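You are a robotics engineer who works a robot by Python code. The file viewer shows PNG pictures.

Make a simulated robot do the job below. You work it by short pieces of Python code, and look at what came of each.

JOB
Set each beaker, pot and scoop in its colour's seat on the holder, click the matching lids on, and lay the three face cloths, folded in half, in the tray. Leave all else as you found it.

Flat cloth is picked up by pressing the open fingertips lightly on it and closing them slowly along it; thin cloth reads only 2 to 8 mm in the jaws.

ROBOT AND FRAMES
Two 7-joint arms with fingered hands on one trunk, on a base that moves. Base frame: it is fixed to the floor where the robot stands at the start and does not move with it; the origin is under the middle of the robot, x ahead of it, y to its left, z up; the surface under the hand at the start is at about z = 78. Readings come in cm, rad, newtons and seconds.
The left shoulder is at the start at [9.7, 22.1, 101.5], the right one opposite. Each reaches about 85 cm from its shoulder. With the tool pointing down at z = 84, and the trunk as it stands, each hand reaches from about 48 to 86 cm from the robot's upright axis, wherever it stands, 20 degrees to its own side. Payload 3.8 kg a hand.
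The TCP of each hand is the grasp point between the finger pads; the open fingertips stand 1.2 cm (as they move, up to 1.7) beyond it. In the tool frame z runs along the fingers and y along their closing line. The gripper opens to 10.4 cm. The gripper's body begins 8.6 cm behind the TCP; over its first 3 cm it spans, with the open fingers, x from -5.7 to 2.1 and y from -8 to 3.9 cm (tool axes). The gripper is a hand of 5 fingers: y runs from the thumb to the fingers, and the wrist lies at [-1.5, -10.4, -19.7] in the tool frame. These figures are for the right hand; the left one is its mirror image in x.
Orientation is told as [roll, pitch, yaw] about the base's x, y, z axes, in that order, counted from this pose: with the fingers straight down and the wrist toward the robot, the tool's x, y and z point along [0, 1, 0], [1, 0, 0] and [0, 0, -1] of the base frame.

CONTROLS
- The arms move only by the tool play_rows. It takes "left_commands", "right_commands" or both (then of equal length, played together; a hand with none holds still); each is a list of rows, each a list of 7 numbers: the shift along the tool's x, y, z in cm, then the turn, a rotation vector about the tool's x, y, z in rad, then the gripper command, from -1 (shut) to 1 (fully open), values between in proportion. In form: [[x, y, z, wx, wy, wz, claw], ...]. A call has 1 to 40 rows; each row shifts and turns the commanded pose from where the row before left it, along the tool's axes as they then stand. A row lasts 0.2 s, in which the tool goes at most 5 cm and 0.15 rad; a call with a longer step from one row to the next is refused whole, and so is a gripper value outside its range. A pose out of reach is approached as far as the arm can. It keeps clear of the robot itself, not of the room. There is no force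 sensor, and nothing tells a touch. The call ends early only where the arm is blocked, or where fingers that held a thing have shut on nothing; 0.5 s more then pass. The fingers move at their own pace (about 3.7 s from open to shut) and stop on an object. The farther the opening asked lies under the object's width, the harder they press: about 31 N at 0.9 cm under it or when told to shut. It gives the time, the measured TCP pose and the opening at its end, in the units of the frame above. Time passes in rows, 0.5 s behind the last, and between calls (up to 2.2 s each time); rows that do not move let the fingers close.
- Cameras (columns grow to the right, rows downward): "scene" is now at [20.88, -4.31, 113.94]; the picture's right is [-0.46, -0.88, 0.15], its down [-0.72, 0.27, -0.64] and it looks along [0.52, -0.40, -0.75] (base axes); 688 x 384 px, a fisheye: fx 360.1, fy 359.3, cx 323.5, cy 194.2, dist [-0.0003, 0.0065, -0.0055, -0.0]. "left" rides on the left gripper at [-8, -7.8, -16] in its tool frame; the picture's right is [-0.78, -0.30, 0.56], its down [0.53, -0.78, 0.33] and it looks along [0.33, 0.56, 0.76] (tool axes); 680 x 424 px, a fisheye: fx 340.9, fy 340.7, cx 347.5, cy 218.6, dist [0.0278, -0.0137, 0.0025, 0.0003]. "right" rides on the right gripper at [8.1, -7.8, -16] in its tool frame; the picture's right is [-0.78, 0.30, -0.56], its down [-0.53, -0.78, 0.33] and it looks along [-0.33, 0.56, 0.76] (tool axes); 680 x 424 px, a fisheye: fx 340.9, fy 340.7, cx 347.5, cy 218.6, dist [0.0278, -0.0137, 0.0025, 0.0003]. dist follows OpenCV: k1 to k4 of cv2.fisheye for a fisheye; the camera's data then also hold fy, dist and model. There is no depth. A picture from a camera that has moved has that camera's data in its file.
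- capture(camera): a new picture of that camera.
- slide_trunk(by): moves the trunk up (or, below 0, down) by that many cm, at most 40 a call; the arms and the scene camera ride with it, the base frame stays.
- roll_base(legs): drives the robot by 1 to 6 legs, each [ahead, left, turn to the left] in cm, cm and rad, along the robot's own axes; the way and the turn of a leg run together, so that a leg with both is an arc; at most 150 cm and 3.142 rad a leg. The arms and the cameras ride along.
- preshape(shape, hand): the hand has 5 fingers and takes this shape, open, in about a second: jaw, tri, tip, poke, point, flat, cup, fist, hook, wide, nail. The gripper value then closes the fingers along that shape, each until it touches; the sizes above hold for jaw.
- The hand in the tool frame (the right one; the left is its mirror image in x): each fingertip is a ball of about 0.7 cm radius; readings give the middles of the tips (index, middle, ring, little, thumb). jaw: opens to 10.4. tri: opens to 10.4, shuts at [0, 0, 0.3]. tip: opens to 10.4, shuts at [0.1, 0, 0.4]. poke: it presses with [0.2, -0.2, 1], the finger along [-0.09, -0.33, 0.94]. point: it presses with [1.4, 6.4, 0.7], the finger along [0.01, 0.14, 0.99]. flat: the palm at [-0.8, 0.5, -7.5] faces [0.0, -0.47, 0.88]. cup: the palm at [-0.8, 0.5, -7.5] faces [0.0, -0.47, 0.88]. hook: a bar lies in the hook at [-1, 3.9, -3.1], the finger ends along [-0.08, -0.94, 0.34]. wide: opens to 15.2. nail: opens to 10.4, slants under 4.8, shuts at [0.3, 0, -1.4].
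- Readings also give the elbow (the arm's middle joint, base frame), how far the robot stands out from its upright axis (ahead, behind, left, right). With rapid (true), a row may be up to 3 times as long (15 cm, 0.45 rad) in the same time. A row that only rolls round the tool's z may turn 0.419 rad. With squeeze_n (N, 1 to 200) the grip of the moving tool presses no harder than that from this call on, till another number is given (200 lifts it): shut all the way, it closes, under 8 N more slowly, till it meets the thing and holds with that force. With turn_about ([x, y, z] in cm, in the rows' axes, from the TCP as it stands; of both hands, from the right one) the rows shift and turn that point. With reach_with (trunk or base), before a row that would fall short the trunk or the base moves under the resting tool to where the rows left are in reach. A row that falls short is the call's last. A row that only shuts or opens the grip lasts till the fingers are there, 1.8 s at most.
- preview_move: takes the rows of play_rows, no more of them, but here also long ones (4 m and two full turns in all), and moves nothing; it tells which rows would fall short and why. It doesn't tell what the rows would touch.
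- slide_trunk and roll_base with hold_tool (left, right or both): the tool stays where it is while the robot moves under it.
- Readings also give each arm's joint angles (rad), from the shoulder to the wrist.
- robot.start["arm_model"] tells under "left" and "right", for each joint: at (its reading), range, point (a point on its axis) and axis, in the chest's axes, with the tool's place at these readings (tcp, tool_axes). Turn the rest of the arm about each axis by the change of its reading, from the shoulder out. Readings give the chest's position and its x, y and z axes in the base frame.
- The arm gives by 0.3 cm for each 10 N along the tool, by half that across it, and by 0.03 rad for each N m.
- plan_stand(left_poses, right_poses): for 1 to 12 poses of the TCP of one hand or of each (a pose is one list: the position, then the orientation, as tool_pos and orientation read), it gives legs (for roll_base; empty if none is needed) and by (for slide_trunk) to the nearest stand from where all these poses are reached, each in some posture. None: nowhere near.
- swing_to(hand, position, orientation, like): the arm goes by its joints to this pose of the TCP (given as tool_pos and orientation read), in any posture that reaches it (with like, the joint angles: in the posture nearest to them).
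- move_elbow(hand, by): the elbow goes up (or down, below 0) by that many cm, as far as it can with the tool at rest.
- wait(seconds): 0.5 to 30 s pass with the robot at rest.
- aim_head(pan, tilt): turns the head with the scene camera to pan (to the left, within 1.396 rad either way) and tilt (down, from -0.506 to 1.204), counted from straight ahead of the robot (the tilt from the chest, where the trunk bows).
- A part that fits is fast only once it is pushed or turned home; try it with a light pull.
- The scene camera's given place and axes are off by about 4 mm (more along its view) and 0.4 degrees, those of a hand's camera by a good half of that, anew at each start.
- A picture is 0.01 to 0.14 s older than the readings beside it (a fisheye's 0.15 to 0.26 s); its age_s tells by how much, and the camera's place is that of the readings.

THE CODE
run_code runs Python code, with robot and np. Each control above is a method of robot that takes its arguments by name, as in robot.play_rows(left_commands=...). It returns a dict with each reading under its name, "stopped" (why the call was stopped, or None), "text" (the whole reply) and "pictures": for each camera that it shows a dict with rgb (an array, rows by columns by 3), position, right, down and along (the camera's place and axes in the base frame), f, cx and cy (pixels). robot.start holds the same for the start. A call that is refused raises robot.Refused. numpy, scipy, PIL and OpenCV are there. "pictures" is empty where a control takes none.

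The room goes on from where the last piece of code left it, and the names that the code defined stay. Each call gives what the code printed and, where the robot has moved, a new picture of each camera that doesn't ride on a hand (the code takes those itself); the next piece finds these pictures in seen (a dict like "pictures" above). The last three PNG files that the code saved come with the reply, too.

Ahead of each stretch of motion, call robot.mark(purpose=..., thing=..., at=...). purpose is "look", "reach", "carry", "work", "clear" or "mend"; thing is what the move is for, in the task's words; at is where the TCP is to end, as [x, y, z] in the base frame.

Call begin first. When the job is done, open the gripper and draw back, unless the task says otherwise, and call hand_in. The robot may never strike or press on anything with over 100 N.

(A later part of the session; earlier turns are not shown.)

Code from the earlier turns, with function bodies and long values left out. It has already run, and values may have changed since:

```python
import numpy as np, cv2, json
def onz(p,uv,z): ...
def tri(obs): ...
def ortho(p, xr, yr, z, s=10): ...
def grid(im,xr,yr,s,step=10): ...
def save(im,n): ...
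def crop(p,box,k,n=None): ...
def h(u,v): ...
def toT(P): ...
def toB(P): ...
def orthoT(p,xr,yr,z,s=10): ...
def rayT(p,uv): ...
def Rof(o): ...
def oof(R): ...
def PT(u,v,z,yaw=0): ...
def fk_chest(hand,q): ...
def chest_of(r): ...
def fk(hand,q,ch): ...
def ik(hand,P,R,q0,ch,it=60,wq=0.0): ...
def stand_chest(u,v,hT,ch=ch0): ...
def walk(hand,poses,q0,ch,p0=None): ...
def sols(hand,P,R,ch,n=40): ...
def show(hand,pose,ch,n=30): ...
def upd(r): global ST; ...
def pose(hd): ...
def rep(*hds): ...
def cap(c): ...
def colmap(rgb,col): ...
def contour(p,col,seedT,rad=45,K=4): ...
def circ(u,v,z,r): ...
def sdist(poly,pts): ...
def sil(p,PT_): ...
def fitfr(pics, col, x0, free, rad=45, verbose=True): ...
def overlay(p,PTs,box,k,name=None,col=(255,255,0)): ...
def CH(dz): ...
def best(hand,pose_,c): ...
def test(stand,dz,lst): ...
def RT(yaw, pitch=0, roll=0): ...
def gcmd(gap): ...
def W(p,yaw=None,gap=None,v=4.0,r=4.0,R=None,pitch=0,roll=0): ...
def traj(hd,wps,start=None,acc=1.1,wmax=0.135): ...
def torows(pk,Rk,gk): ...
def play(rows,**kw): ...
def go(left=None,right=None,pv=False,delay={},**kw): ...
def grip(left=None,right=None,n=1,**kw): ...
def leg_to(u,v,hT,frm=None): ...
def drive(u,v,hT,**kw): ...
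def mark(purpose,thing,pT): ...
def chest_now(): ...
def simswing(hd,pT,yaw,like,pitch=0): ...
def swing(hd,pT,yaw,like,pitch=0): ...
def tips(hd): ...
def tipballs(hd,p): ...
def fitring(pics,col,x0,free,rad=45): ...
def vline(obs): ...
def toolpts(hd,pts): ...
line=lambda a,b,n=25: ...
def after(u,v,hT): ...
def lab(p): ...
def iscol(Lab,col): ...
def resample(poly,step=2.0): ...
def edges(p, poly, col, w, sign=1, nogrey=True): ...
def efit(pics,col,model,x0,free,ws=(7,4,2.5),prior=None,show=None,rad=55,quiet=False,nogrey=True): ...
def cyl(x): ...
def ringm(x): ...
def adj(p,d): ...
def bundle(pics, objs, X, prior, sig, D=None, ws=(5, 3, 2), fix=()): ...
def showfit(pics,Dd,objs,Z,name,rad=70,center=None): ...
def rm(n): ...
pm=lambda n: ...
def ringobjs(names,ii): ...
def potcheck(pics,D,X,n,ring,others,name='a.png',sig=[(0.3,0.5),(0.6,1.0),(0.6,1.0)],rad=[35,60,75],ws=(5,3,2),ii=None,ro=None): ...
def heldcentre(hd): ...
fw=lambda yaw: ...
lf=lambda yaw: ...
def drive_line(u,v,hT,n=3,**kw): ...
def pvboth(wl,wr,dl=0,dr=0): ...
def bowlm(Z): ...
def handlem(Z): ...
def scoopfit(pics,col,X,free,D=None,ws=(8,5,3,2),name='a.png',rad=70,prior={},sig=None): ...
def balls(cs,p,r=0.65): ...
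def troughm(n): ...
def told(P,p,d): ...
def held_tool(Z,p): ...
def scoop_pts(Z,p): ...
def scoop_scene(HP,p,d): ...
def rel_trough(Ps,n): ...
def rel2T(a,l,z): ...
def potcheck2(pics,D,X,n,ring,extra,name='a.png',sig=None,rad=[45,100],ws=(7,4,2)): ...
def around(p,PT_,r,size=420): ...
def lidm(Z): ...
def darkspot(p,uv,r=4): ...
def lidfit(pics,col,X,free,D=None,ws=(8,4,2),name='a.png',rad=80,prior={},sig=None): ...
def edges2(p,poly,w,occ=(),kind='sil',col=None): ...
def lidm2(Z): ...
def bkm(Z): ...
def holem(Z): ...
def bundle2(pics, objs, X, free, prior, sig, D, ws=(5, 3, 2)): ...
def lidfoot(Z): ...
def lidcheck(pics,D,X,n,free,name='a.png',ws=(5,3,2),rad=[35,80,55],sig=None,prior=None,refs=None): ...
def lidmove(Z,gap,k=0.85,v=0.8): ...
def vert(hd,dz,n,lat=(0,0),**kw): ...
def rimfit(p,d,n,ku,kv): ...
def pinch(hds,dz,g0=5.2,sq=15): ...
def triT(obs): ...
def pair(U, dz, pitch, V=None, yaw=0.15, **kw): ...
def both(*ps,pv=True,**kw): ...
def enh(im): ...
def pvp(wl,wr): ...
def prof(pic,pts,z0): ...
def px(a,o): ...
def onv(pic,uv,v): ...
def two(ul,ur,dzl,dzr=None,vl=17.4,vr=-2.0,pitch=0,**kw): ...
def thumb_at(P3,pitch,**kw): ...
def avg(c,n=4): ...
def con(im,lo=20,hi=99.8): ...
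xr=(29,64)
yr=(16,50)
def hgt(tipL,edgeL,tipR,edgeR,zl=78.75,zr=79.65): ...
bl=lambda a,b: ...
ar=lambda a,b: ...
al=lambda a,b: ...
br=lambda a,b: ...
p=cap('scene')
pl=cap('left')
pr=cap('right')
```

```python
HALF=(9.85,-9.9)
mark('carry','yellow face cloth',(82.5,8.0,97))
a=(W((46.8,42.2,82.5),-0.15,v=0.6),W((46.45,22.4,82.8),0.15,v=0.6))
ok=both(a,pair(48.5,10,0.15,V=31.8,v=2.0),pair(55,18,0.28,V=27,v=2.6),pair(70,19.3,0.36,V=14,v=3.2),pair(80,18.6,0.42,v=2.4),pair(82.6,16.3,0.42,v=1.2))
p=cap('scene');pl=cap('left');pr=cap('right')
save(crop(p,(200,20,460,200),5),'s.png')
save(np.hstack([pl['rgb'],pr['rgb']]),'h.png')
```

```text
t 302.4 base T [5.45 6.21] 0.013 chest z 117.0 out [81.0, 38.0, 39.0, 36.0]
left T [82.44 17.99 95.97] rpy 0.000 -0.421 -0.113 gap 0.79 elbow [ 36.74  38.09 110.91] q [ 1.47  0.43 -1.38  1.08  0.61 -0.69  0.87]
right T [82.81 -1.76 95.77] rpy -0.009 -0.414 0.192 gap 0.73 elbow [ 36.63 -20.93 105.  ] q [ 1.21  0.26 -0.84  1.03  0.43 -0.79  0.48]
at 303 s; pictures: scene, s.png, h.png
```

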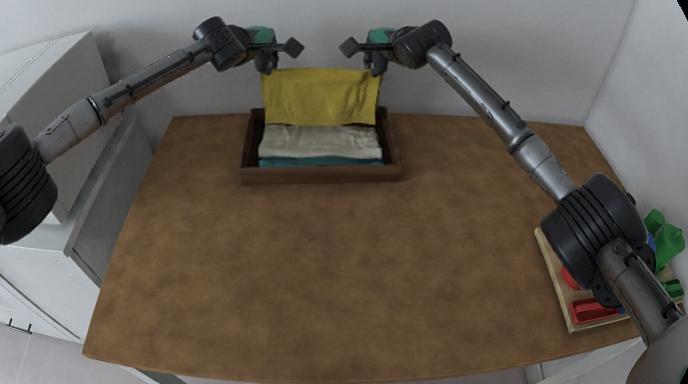

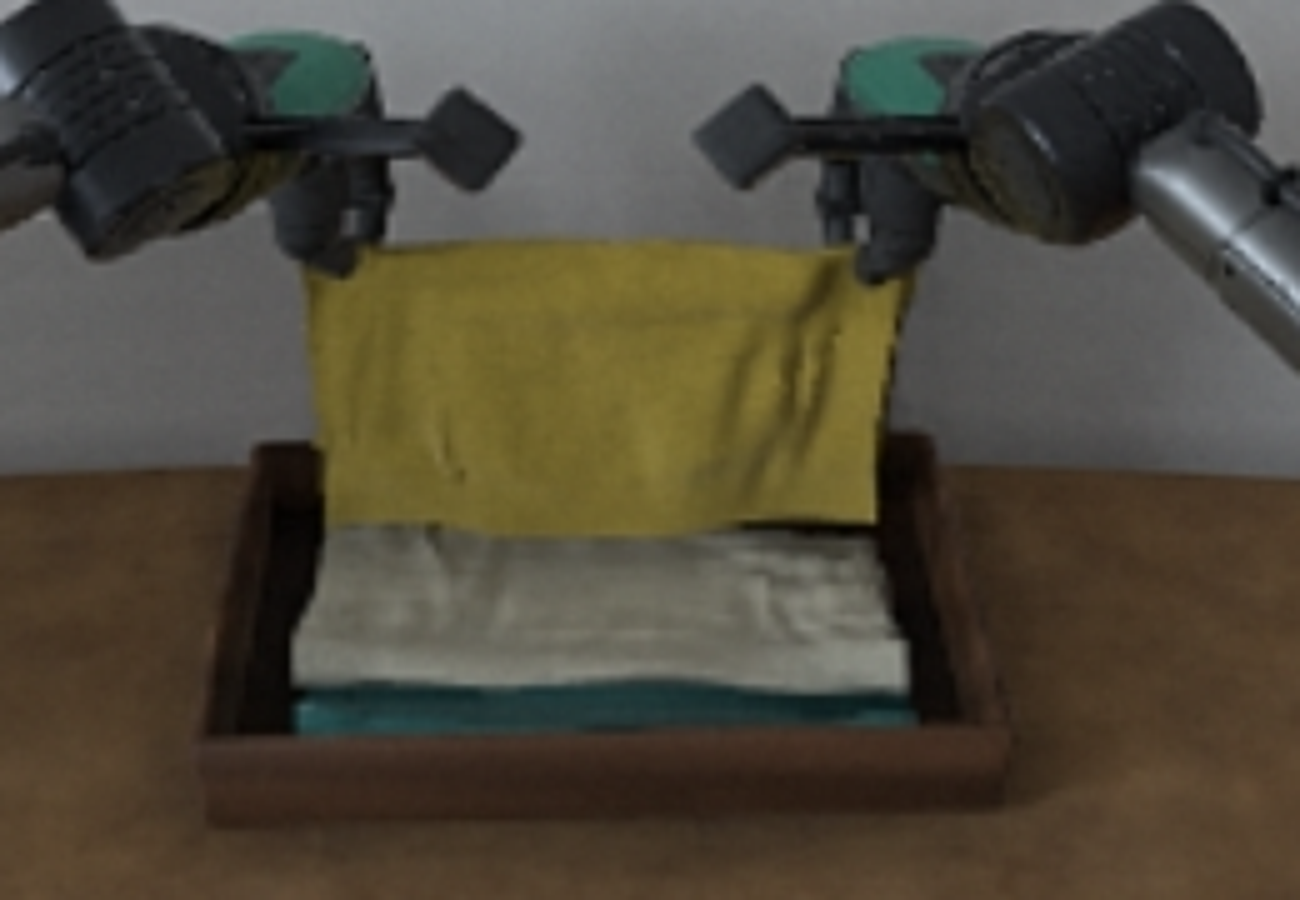

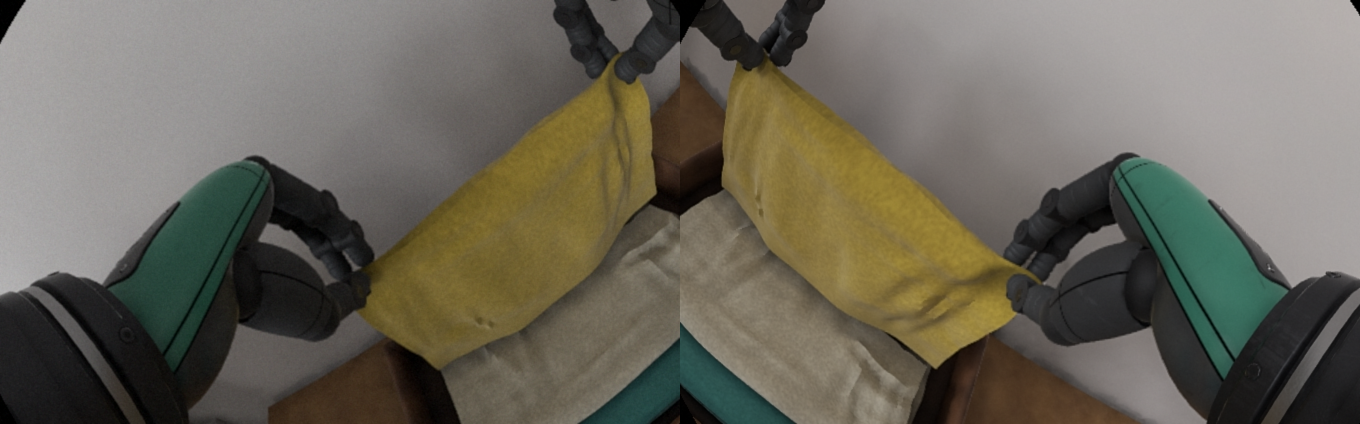

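```python
both(pair(83.2,15.0,0.42,v=0.9),pair(83.1,14.2,0.42,v=0.8),pair(81.9,13.2,0.40,v=0.8),pair(81.6,11.1,0.38,v=1.0),pair(78.4,8.5,0.30,v=1.1),pair(75.8,6.5,0.18,v=1.0),pair(74.1,5.0,0.10,v=0.8))
p=cap('scene');pl=cap('left');pr=cap('right')
xr=(66,92);yr=(-11,27)
save(np.hstack([enh(crop(pl,(320,0,660,340),2)),enh(crop(pr,(30,0,370,340),2))]),'a.png')
save(enh(crop(p,(230,90,420,190),7)),'s.png')
save(enh(np.hstack([grid(orthoT(pl,xr,yr,80.7,18),xr,yr,18,5),grid(orthoT(pr,xr,yr,81.2,18),xr,yr,18,5)])),'o.png')
```

```text
t 308.4 base T [5.45 6.21] 0.013 chest z 117.07 out [74.0, 38.0, 40.0, 38.0]
left T [73.88 17.57 84.68] rpy 0.000 -0.096 -0.115 gap 0.76 elbow [ 35.45  39.62 108.51] q [ 1.38  0.48 -1.46  1.21  0.8  -0.86  0.83]
right T [74.36 -2.12 84.82] rpy 0.000 -0.096 0.187 gap 0.69 elbow [ 34.32 -22.81 101.4 ] q [ 1.06  0.33 -0.89  1.18  0.52 -1.02  0.5 ]
at 308 s; pictures: scene, a.png, s.png, o.png
```

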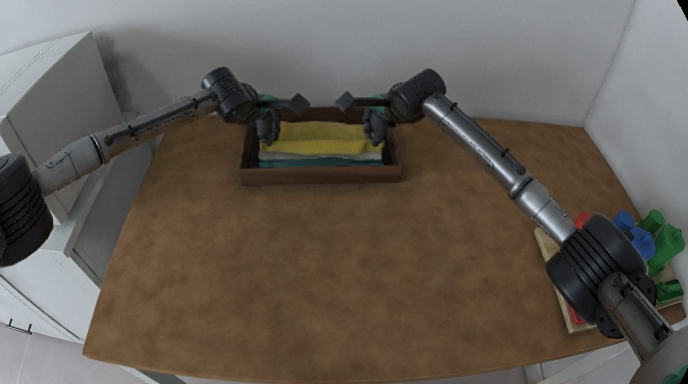

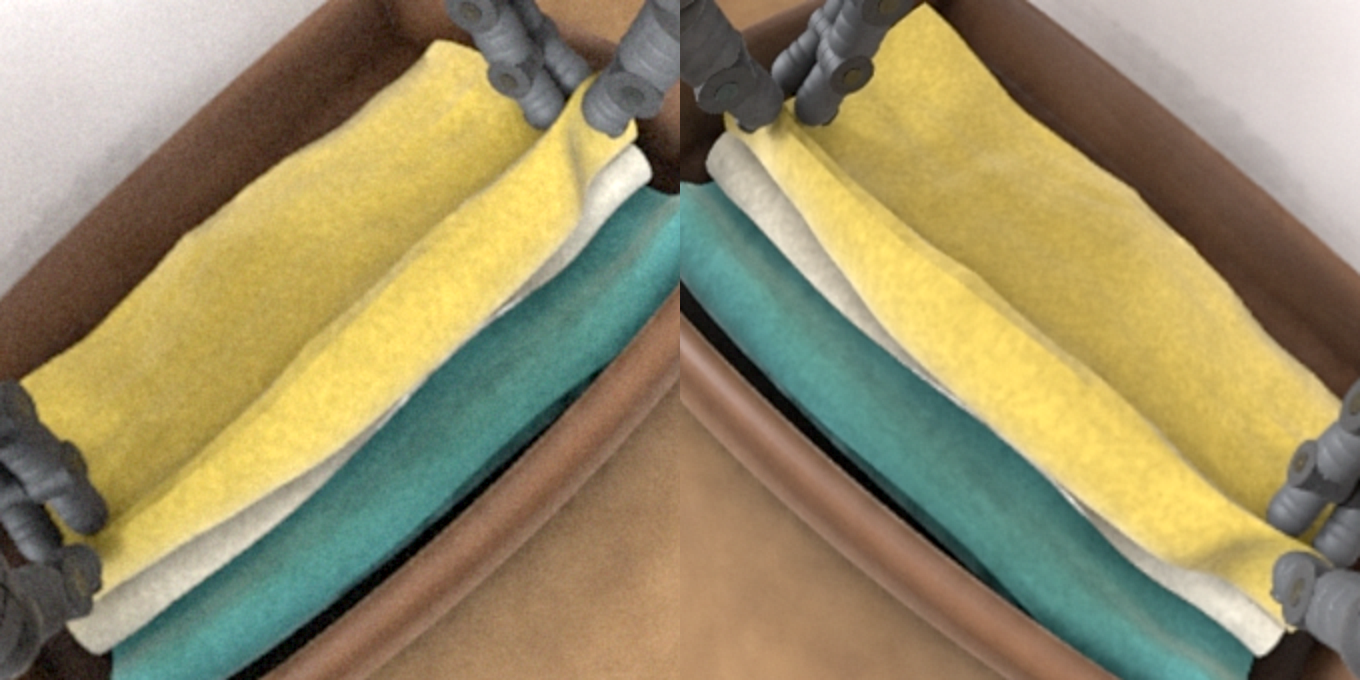

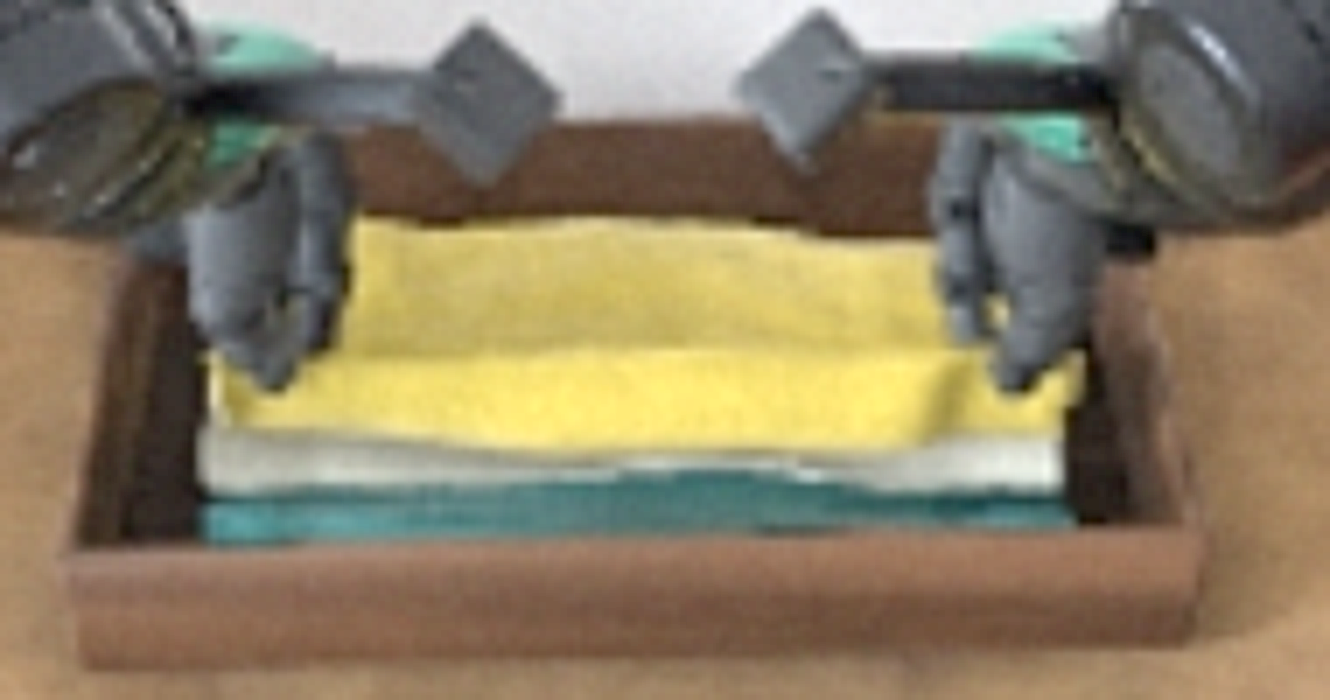

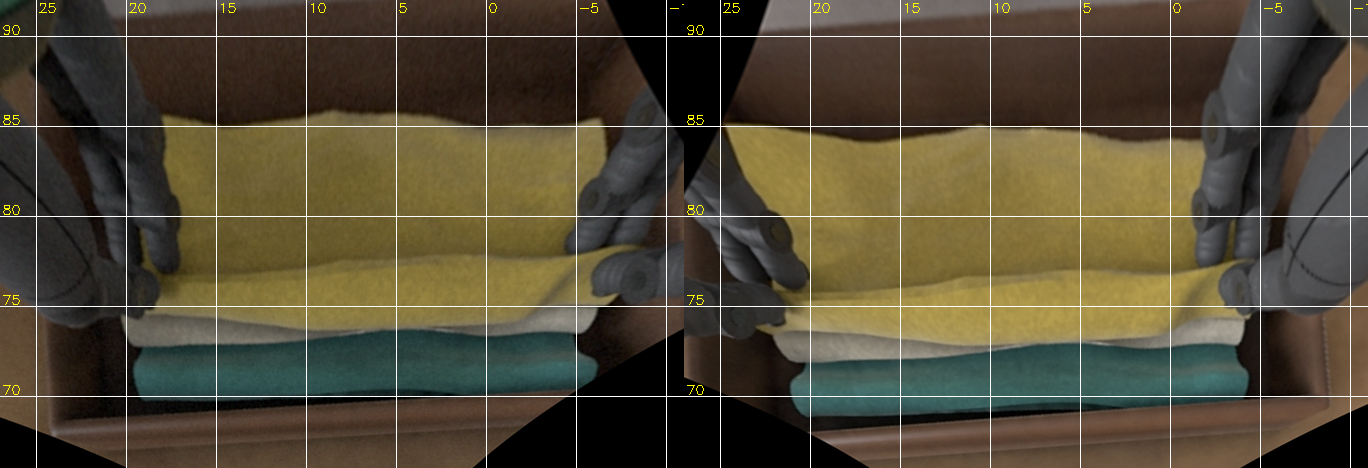

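```python
pl=avg('left');pr=avg('right');p=avg('scene')
save(enh(crop(pr,(40,0,240,120),7)),'a.png');save(enh(crop(pl,(280,130,420,330),6)),'b.png');save(enh(crop(p,(240,100,310,180),14)),'c.png')
for z in (81.2,82,83,84): print(z,toT(onz(pr,(152.5,2),z)).round(1),toT(onz(pl,(540,21),z-0.5)).round(1))
```

```text
81.2 [85.  24.6 81.2] [85.1 -6.2 80.7]
82 [84.1 23.7 82. ] [84.2 -5.5 81.5]
83 [83.  22.6 83. ] [83.1 -4.6 82.5]
84 [81.8 21.5 84. ] [82.  -3.8 83.5]
at 308 s; pictures: a.png, b.png, c.png
```

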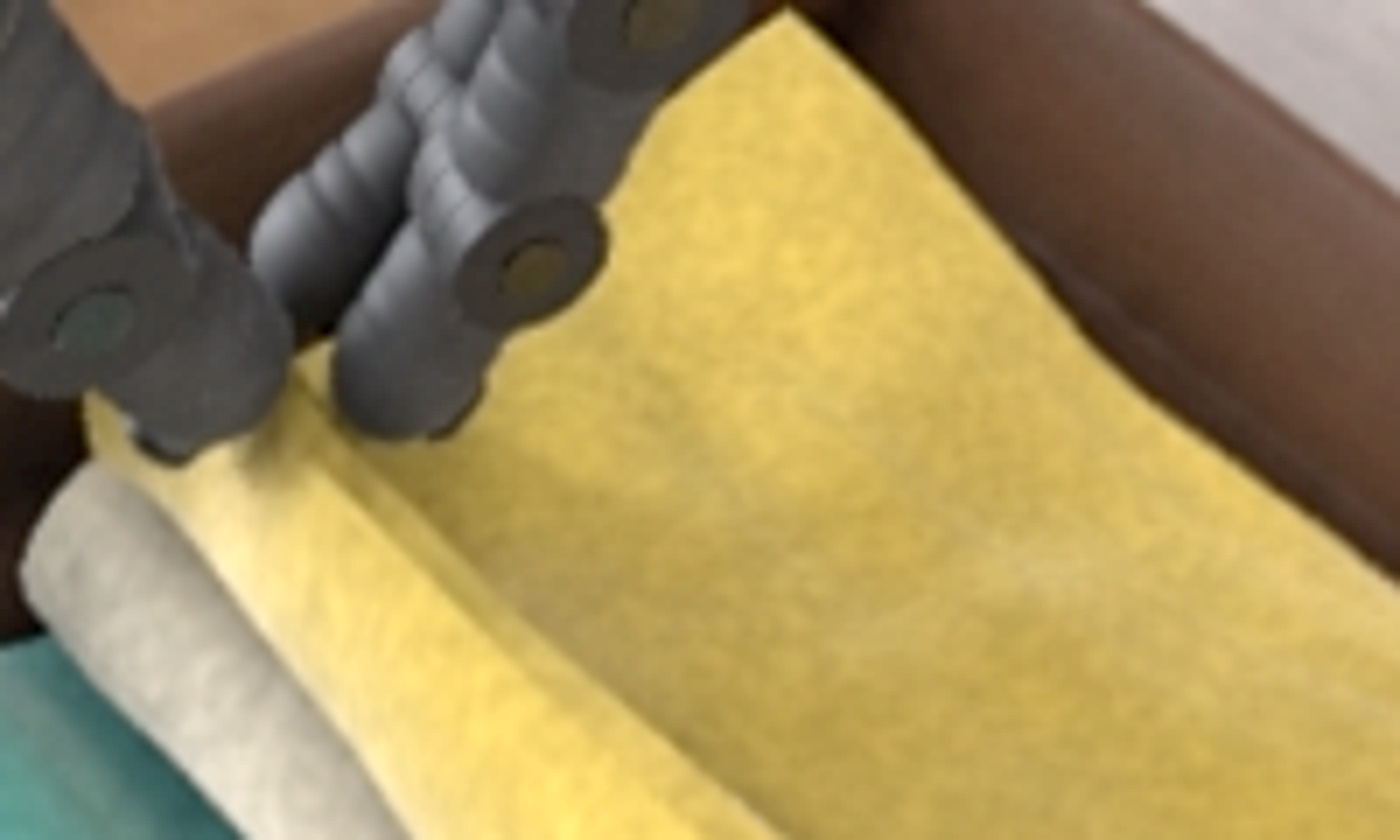

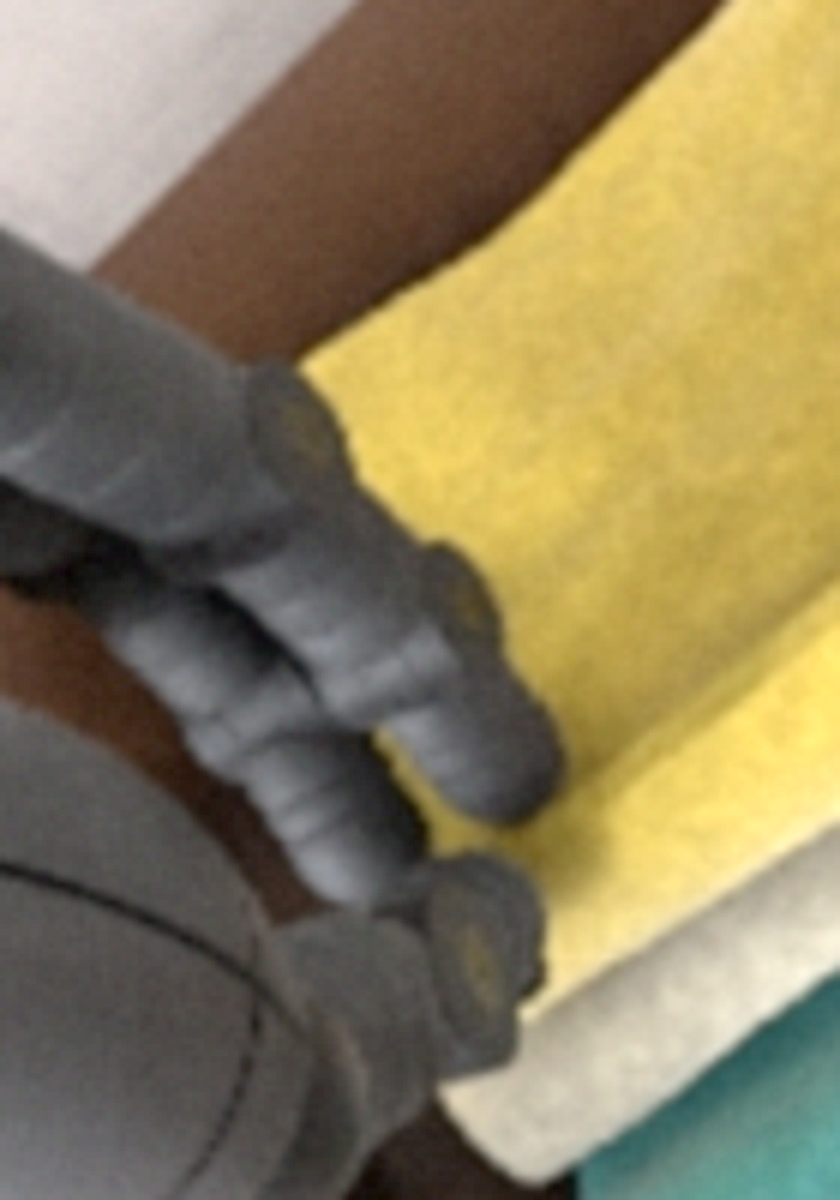

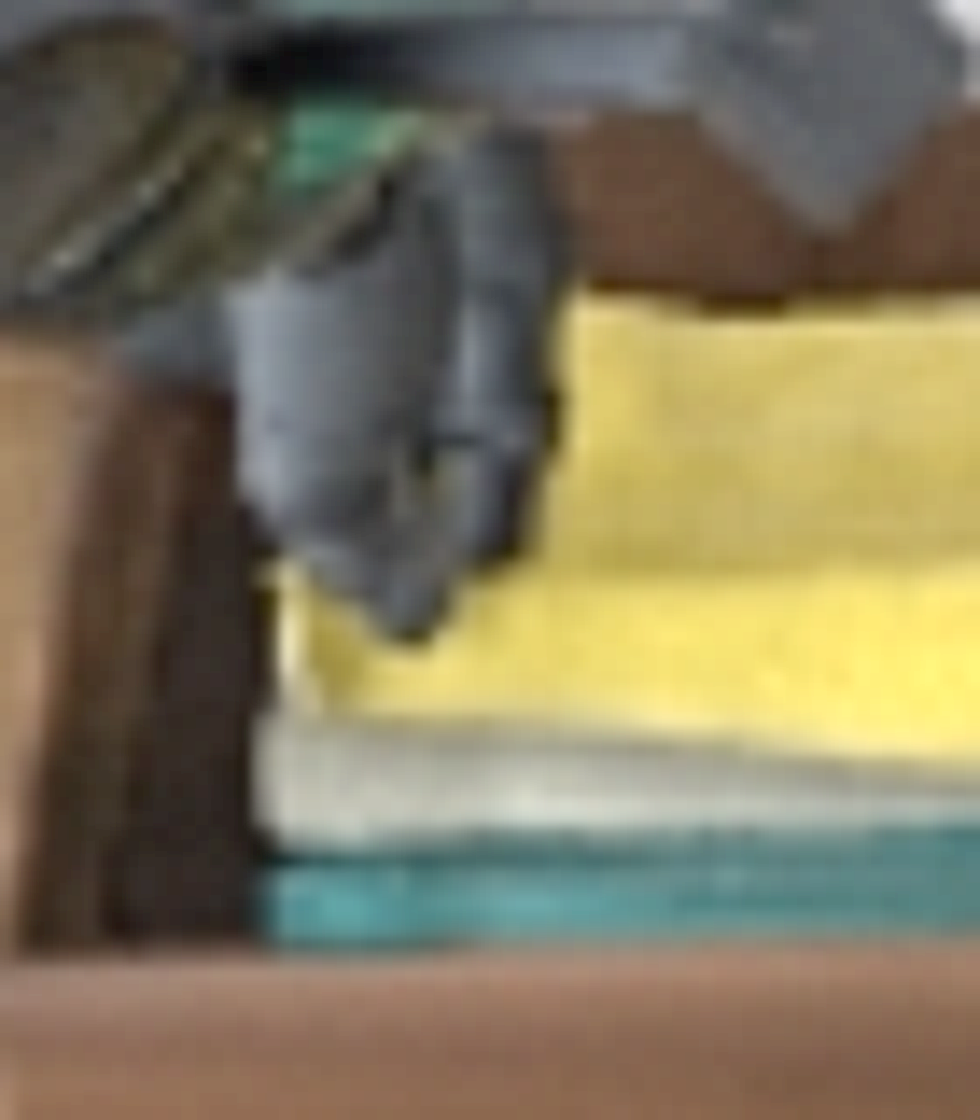

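```python
mark('mend','yellow face cloth',(79,8,90.5))
both(pair(76.0,7.2,0.2,v=1.1),pair(78.8,10.8,0.32,v=1.1))
p=cap('scene');pl=cap('left');pr=cap('right')
save(enh(np.hstack([pl['rgb'],pr['rgb']])),'a.png')
save(enh(crop(p,(230,70,420,190),7)),'s.png')
```

```text
t 311.2 base T [5.45 6.21] 0.013 chest z 117.07 out [78.0, 38.0, 40.0, 38.0]
left T [78.51 17.75 90.51] rpy 0.002 -0.323 -0.115 gap 0.79 elbow [ 35.66  39.7  109.09] q [ 1.4   0.49 -1.41  1.2   0.6  -0.75  0.92]
right T [79.   -2.08 90.66] rpy 0.000 -0.323 0.187 gap 0.66 elbow [ 34.9  -22.64 102.39] q [ 1.1   0.32 -0.85  1.17  0.42 -0.86  0.53]
at 311 s; pictures: scene, a.png, s.png
```

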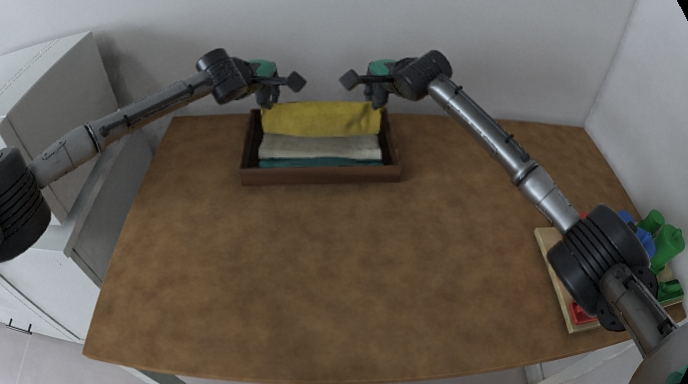

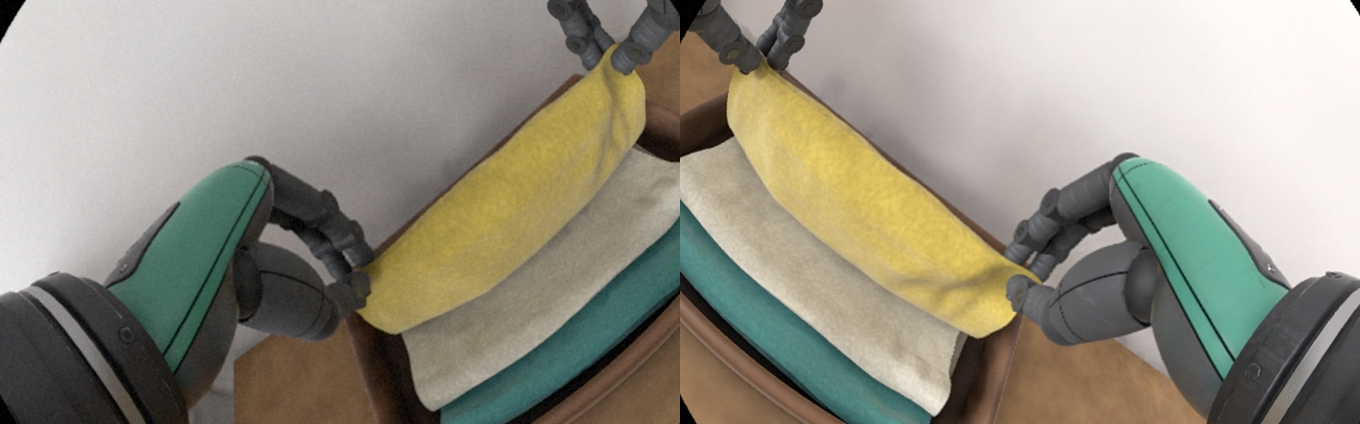

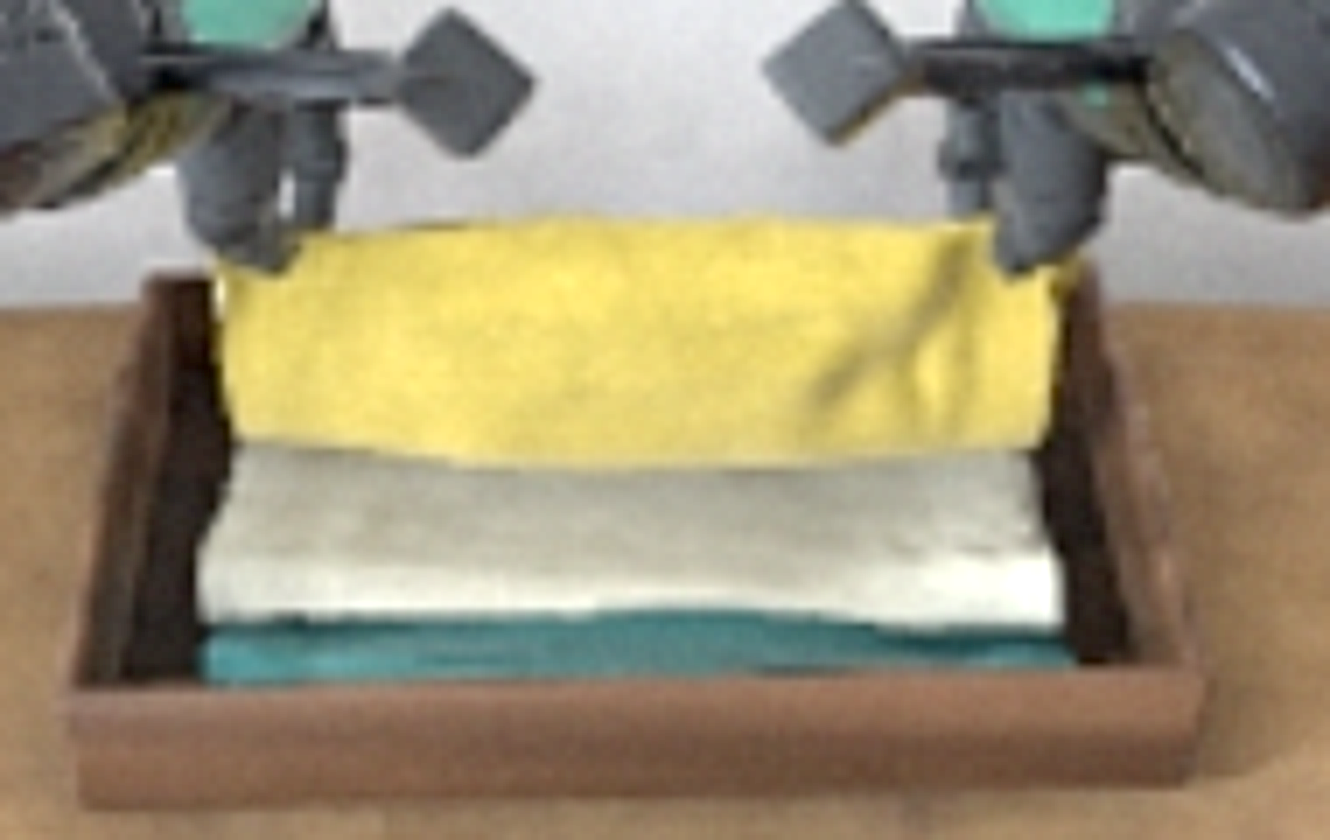

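```python
both(pair(82.0,14.6,0.42,v=1.1))
p=cap('scene');pl=cap('left');pr=cap('right')
save(enh(np.hstack([pl['rgb'],pr['rgb']])),'a.png')
save(enh(crop(p,(230,60,420,190),7)),'s.png')
```

```text
t 313.5 base T [5.45 6.21] 0.013 chest z 117.04 out [81.0, 38.0, 39.0, 36.0]
left T [81.68 17.89 94.18] rpy -0.004 -0.421 -0.115 gap 0.79 elbow [ 36.35  38.7  110.28] q [ 1.44  0.45 -1.41  1.11  0.57 -0.67  0.93]
right T [82.24 -1.8  94.46] rpy 0.007 -0.421 0.187 gap 0.66 elbow [ 36.18 -21.57 104.2 ] q [ 1.18  0.28 -0.86  1.06  0.41 -0.76  0.52]
at 314 s; pictures: scene, a.png, s.png
```

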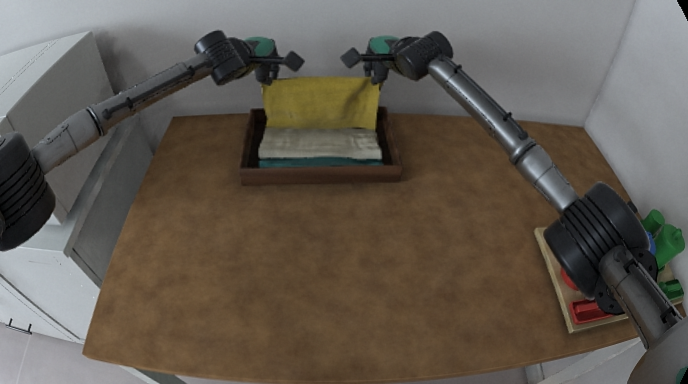

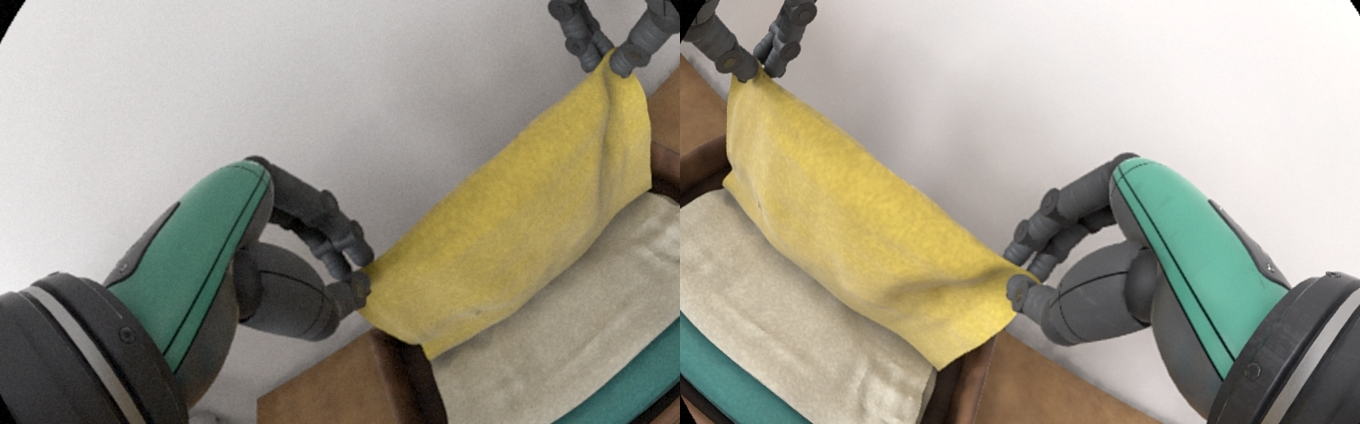

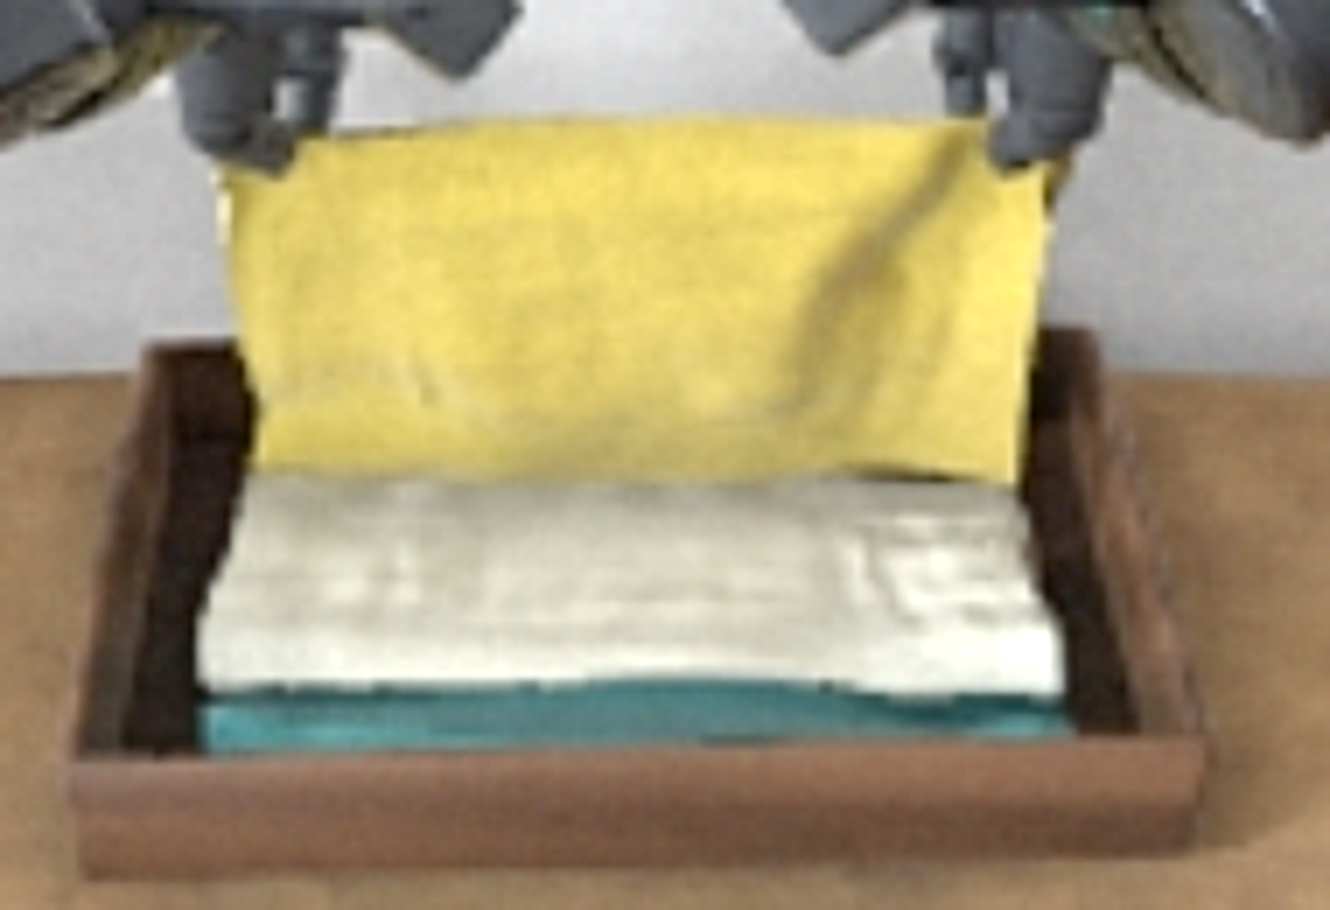

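```python
triT([(p,(266.2,127.7)),(pl,(430,360))]);triT([(p,(375.7,129.3)),(pr,(260,371))])
print(toT(onz(pl,(430,360),80.6)),toT(onz(pr,(260,371),81.0)),toT(onz(pr,(43,183),81.0)),toT(onz(pl,(652,189),80.6)))
save(np.hstack([enh(crop(pl,(350,270,500,400),4)),enh(crop(pr,(200,270,350,400),4))]),'a.png')
save(np.hstack([enh(crop(pl,(560,100,680,260),5)),enh(crop(pr,(10,100,130,260),5))]),'b.png')
```

```text
[83.87 20.08 79.84] [[np.float64(0.4), np.float64(0.1)], [np.float64(-1.0), np.float64(0.3)]]
[83.65 -4.34 79.63] [[np.float64(-1.7), np.float64(0.5)], [np.float64(4.3), np.float64(1.6)]]
[83.35 19.73 80.6 ] [82.69 -3.54 81.  ] [82.59 21.7  81.  ] [83.41 -5.07 80.6 ]
at 314 s; pictures: a.png, b.png
```

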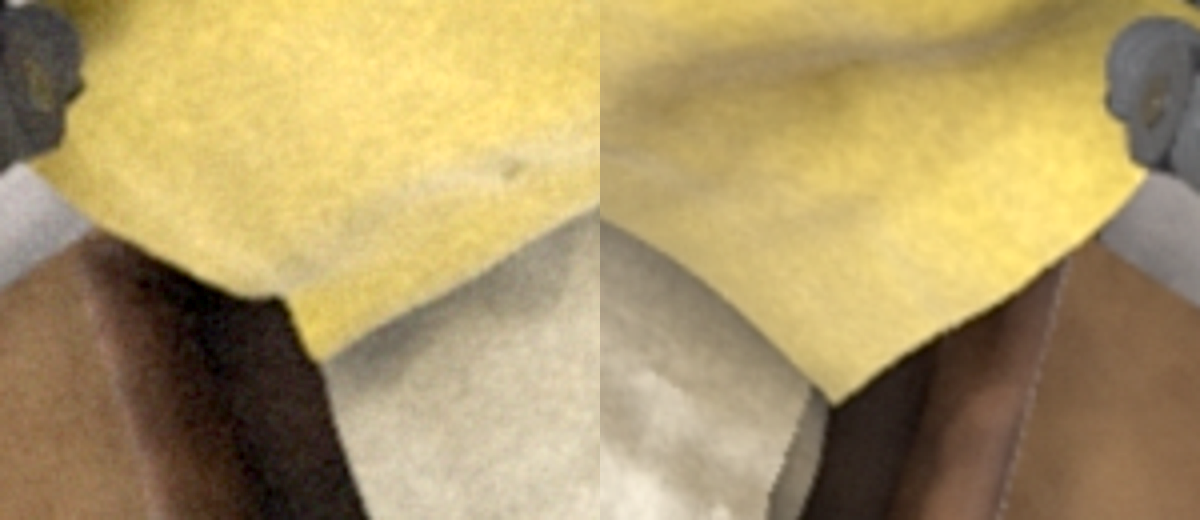

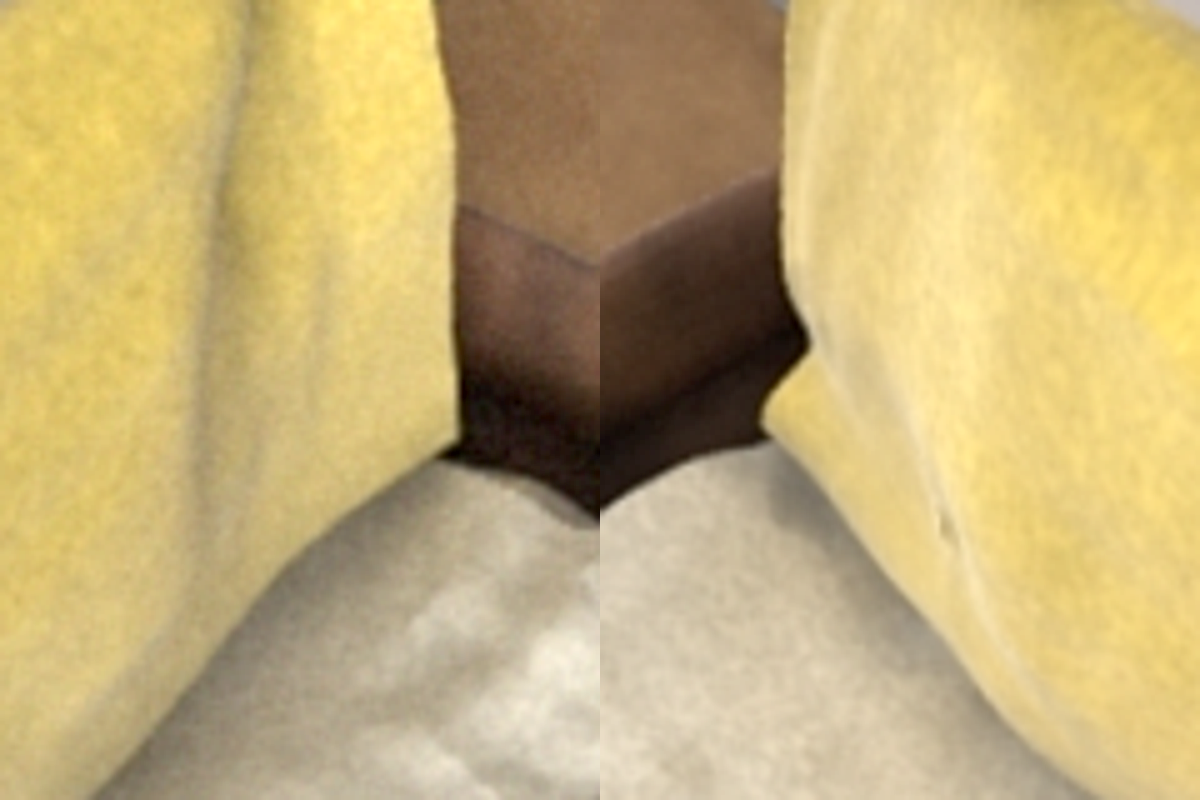

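```python
both(pair(83.6,16.6,0.42,v=0.9))
pl=cap('left');pr=cap('right')
im1=np.hstack([enh(crop(pl,(340,150,680,400),2)),enh(crop(pr,(20,150,360,400),2))])
save(im1,'a.png')
```

```text
t 315.2 base T [5.45 6.21] 0.013 chest z 117.04 out [82.0, 38.0, 38.0, 35.0]
left T [83.32 17.89 96.18] rpy -0.002 -0.419 -0.108 gap 0.79 elbow [ 37.08  37.16 111.31] q [ 1.49  0.39 -1.4   1.01  0.65 -0.67  0.85]
right T [83.87 -1.89 96.38] rpy -0.003 -0.417 0.182 gap 0.66 elbow [ 37.19 -20.21 106.01] q [ 1.25  0.24 -0.85  0.95  0.45 -0.76  0.47]
at 316 s; pictures: scene, a.png
```

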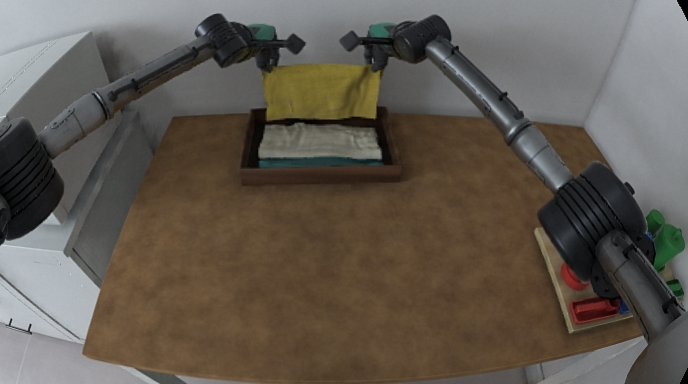

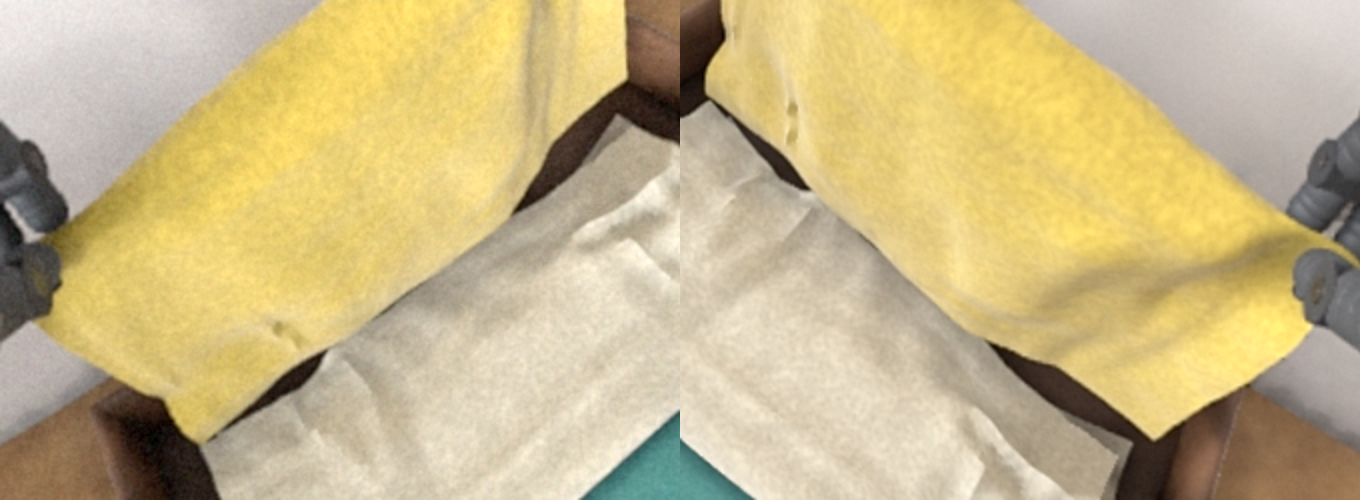

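```python
mark('carry','yellow face cloth',(73,7.8,84.3))
both(pair(84.2,15.4,0.42,v=0.8),pair(83.8,14.6,0.42,v=0.7),pair(80.2,13.5,0.40,v=0.8))
p=cap('scene');pl=cap('left');pr=cap('right')
save(np.hstack([enh(crop(pl,(340,100,680,400),2)),enh(crop(pr,(20,100,360,400),2))]),'a.png')
save(enh(crop(p,(230,60,420,190),7)),'s.png')
```

```text
t 318.0 base T [5.45 6.21] 0.013 chest z 117.0 out [79.0, 38.0, 40.0, 38.0]
left T [79.94 17.82 93.16] rpy 0.002 -0.398 -0.116 gap 0.79 elbow [ 35.82  39.78 109.9 ] q [ 1.43  0.49 -1.42  1.2   0.55 -0.72  0.97]
right T [80.45 -1.94 93.18] rpy 0.000 -0.401 0.187 gap 0.66 elbow [ 35.28 -22.68 102.89] q [ 1.12  0.32 -0.85  1.16  0.38 -0.81  0.55]
at 319 s; pictures: scene, a.png, s.png
```

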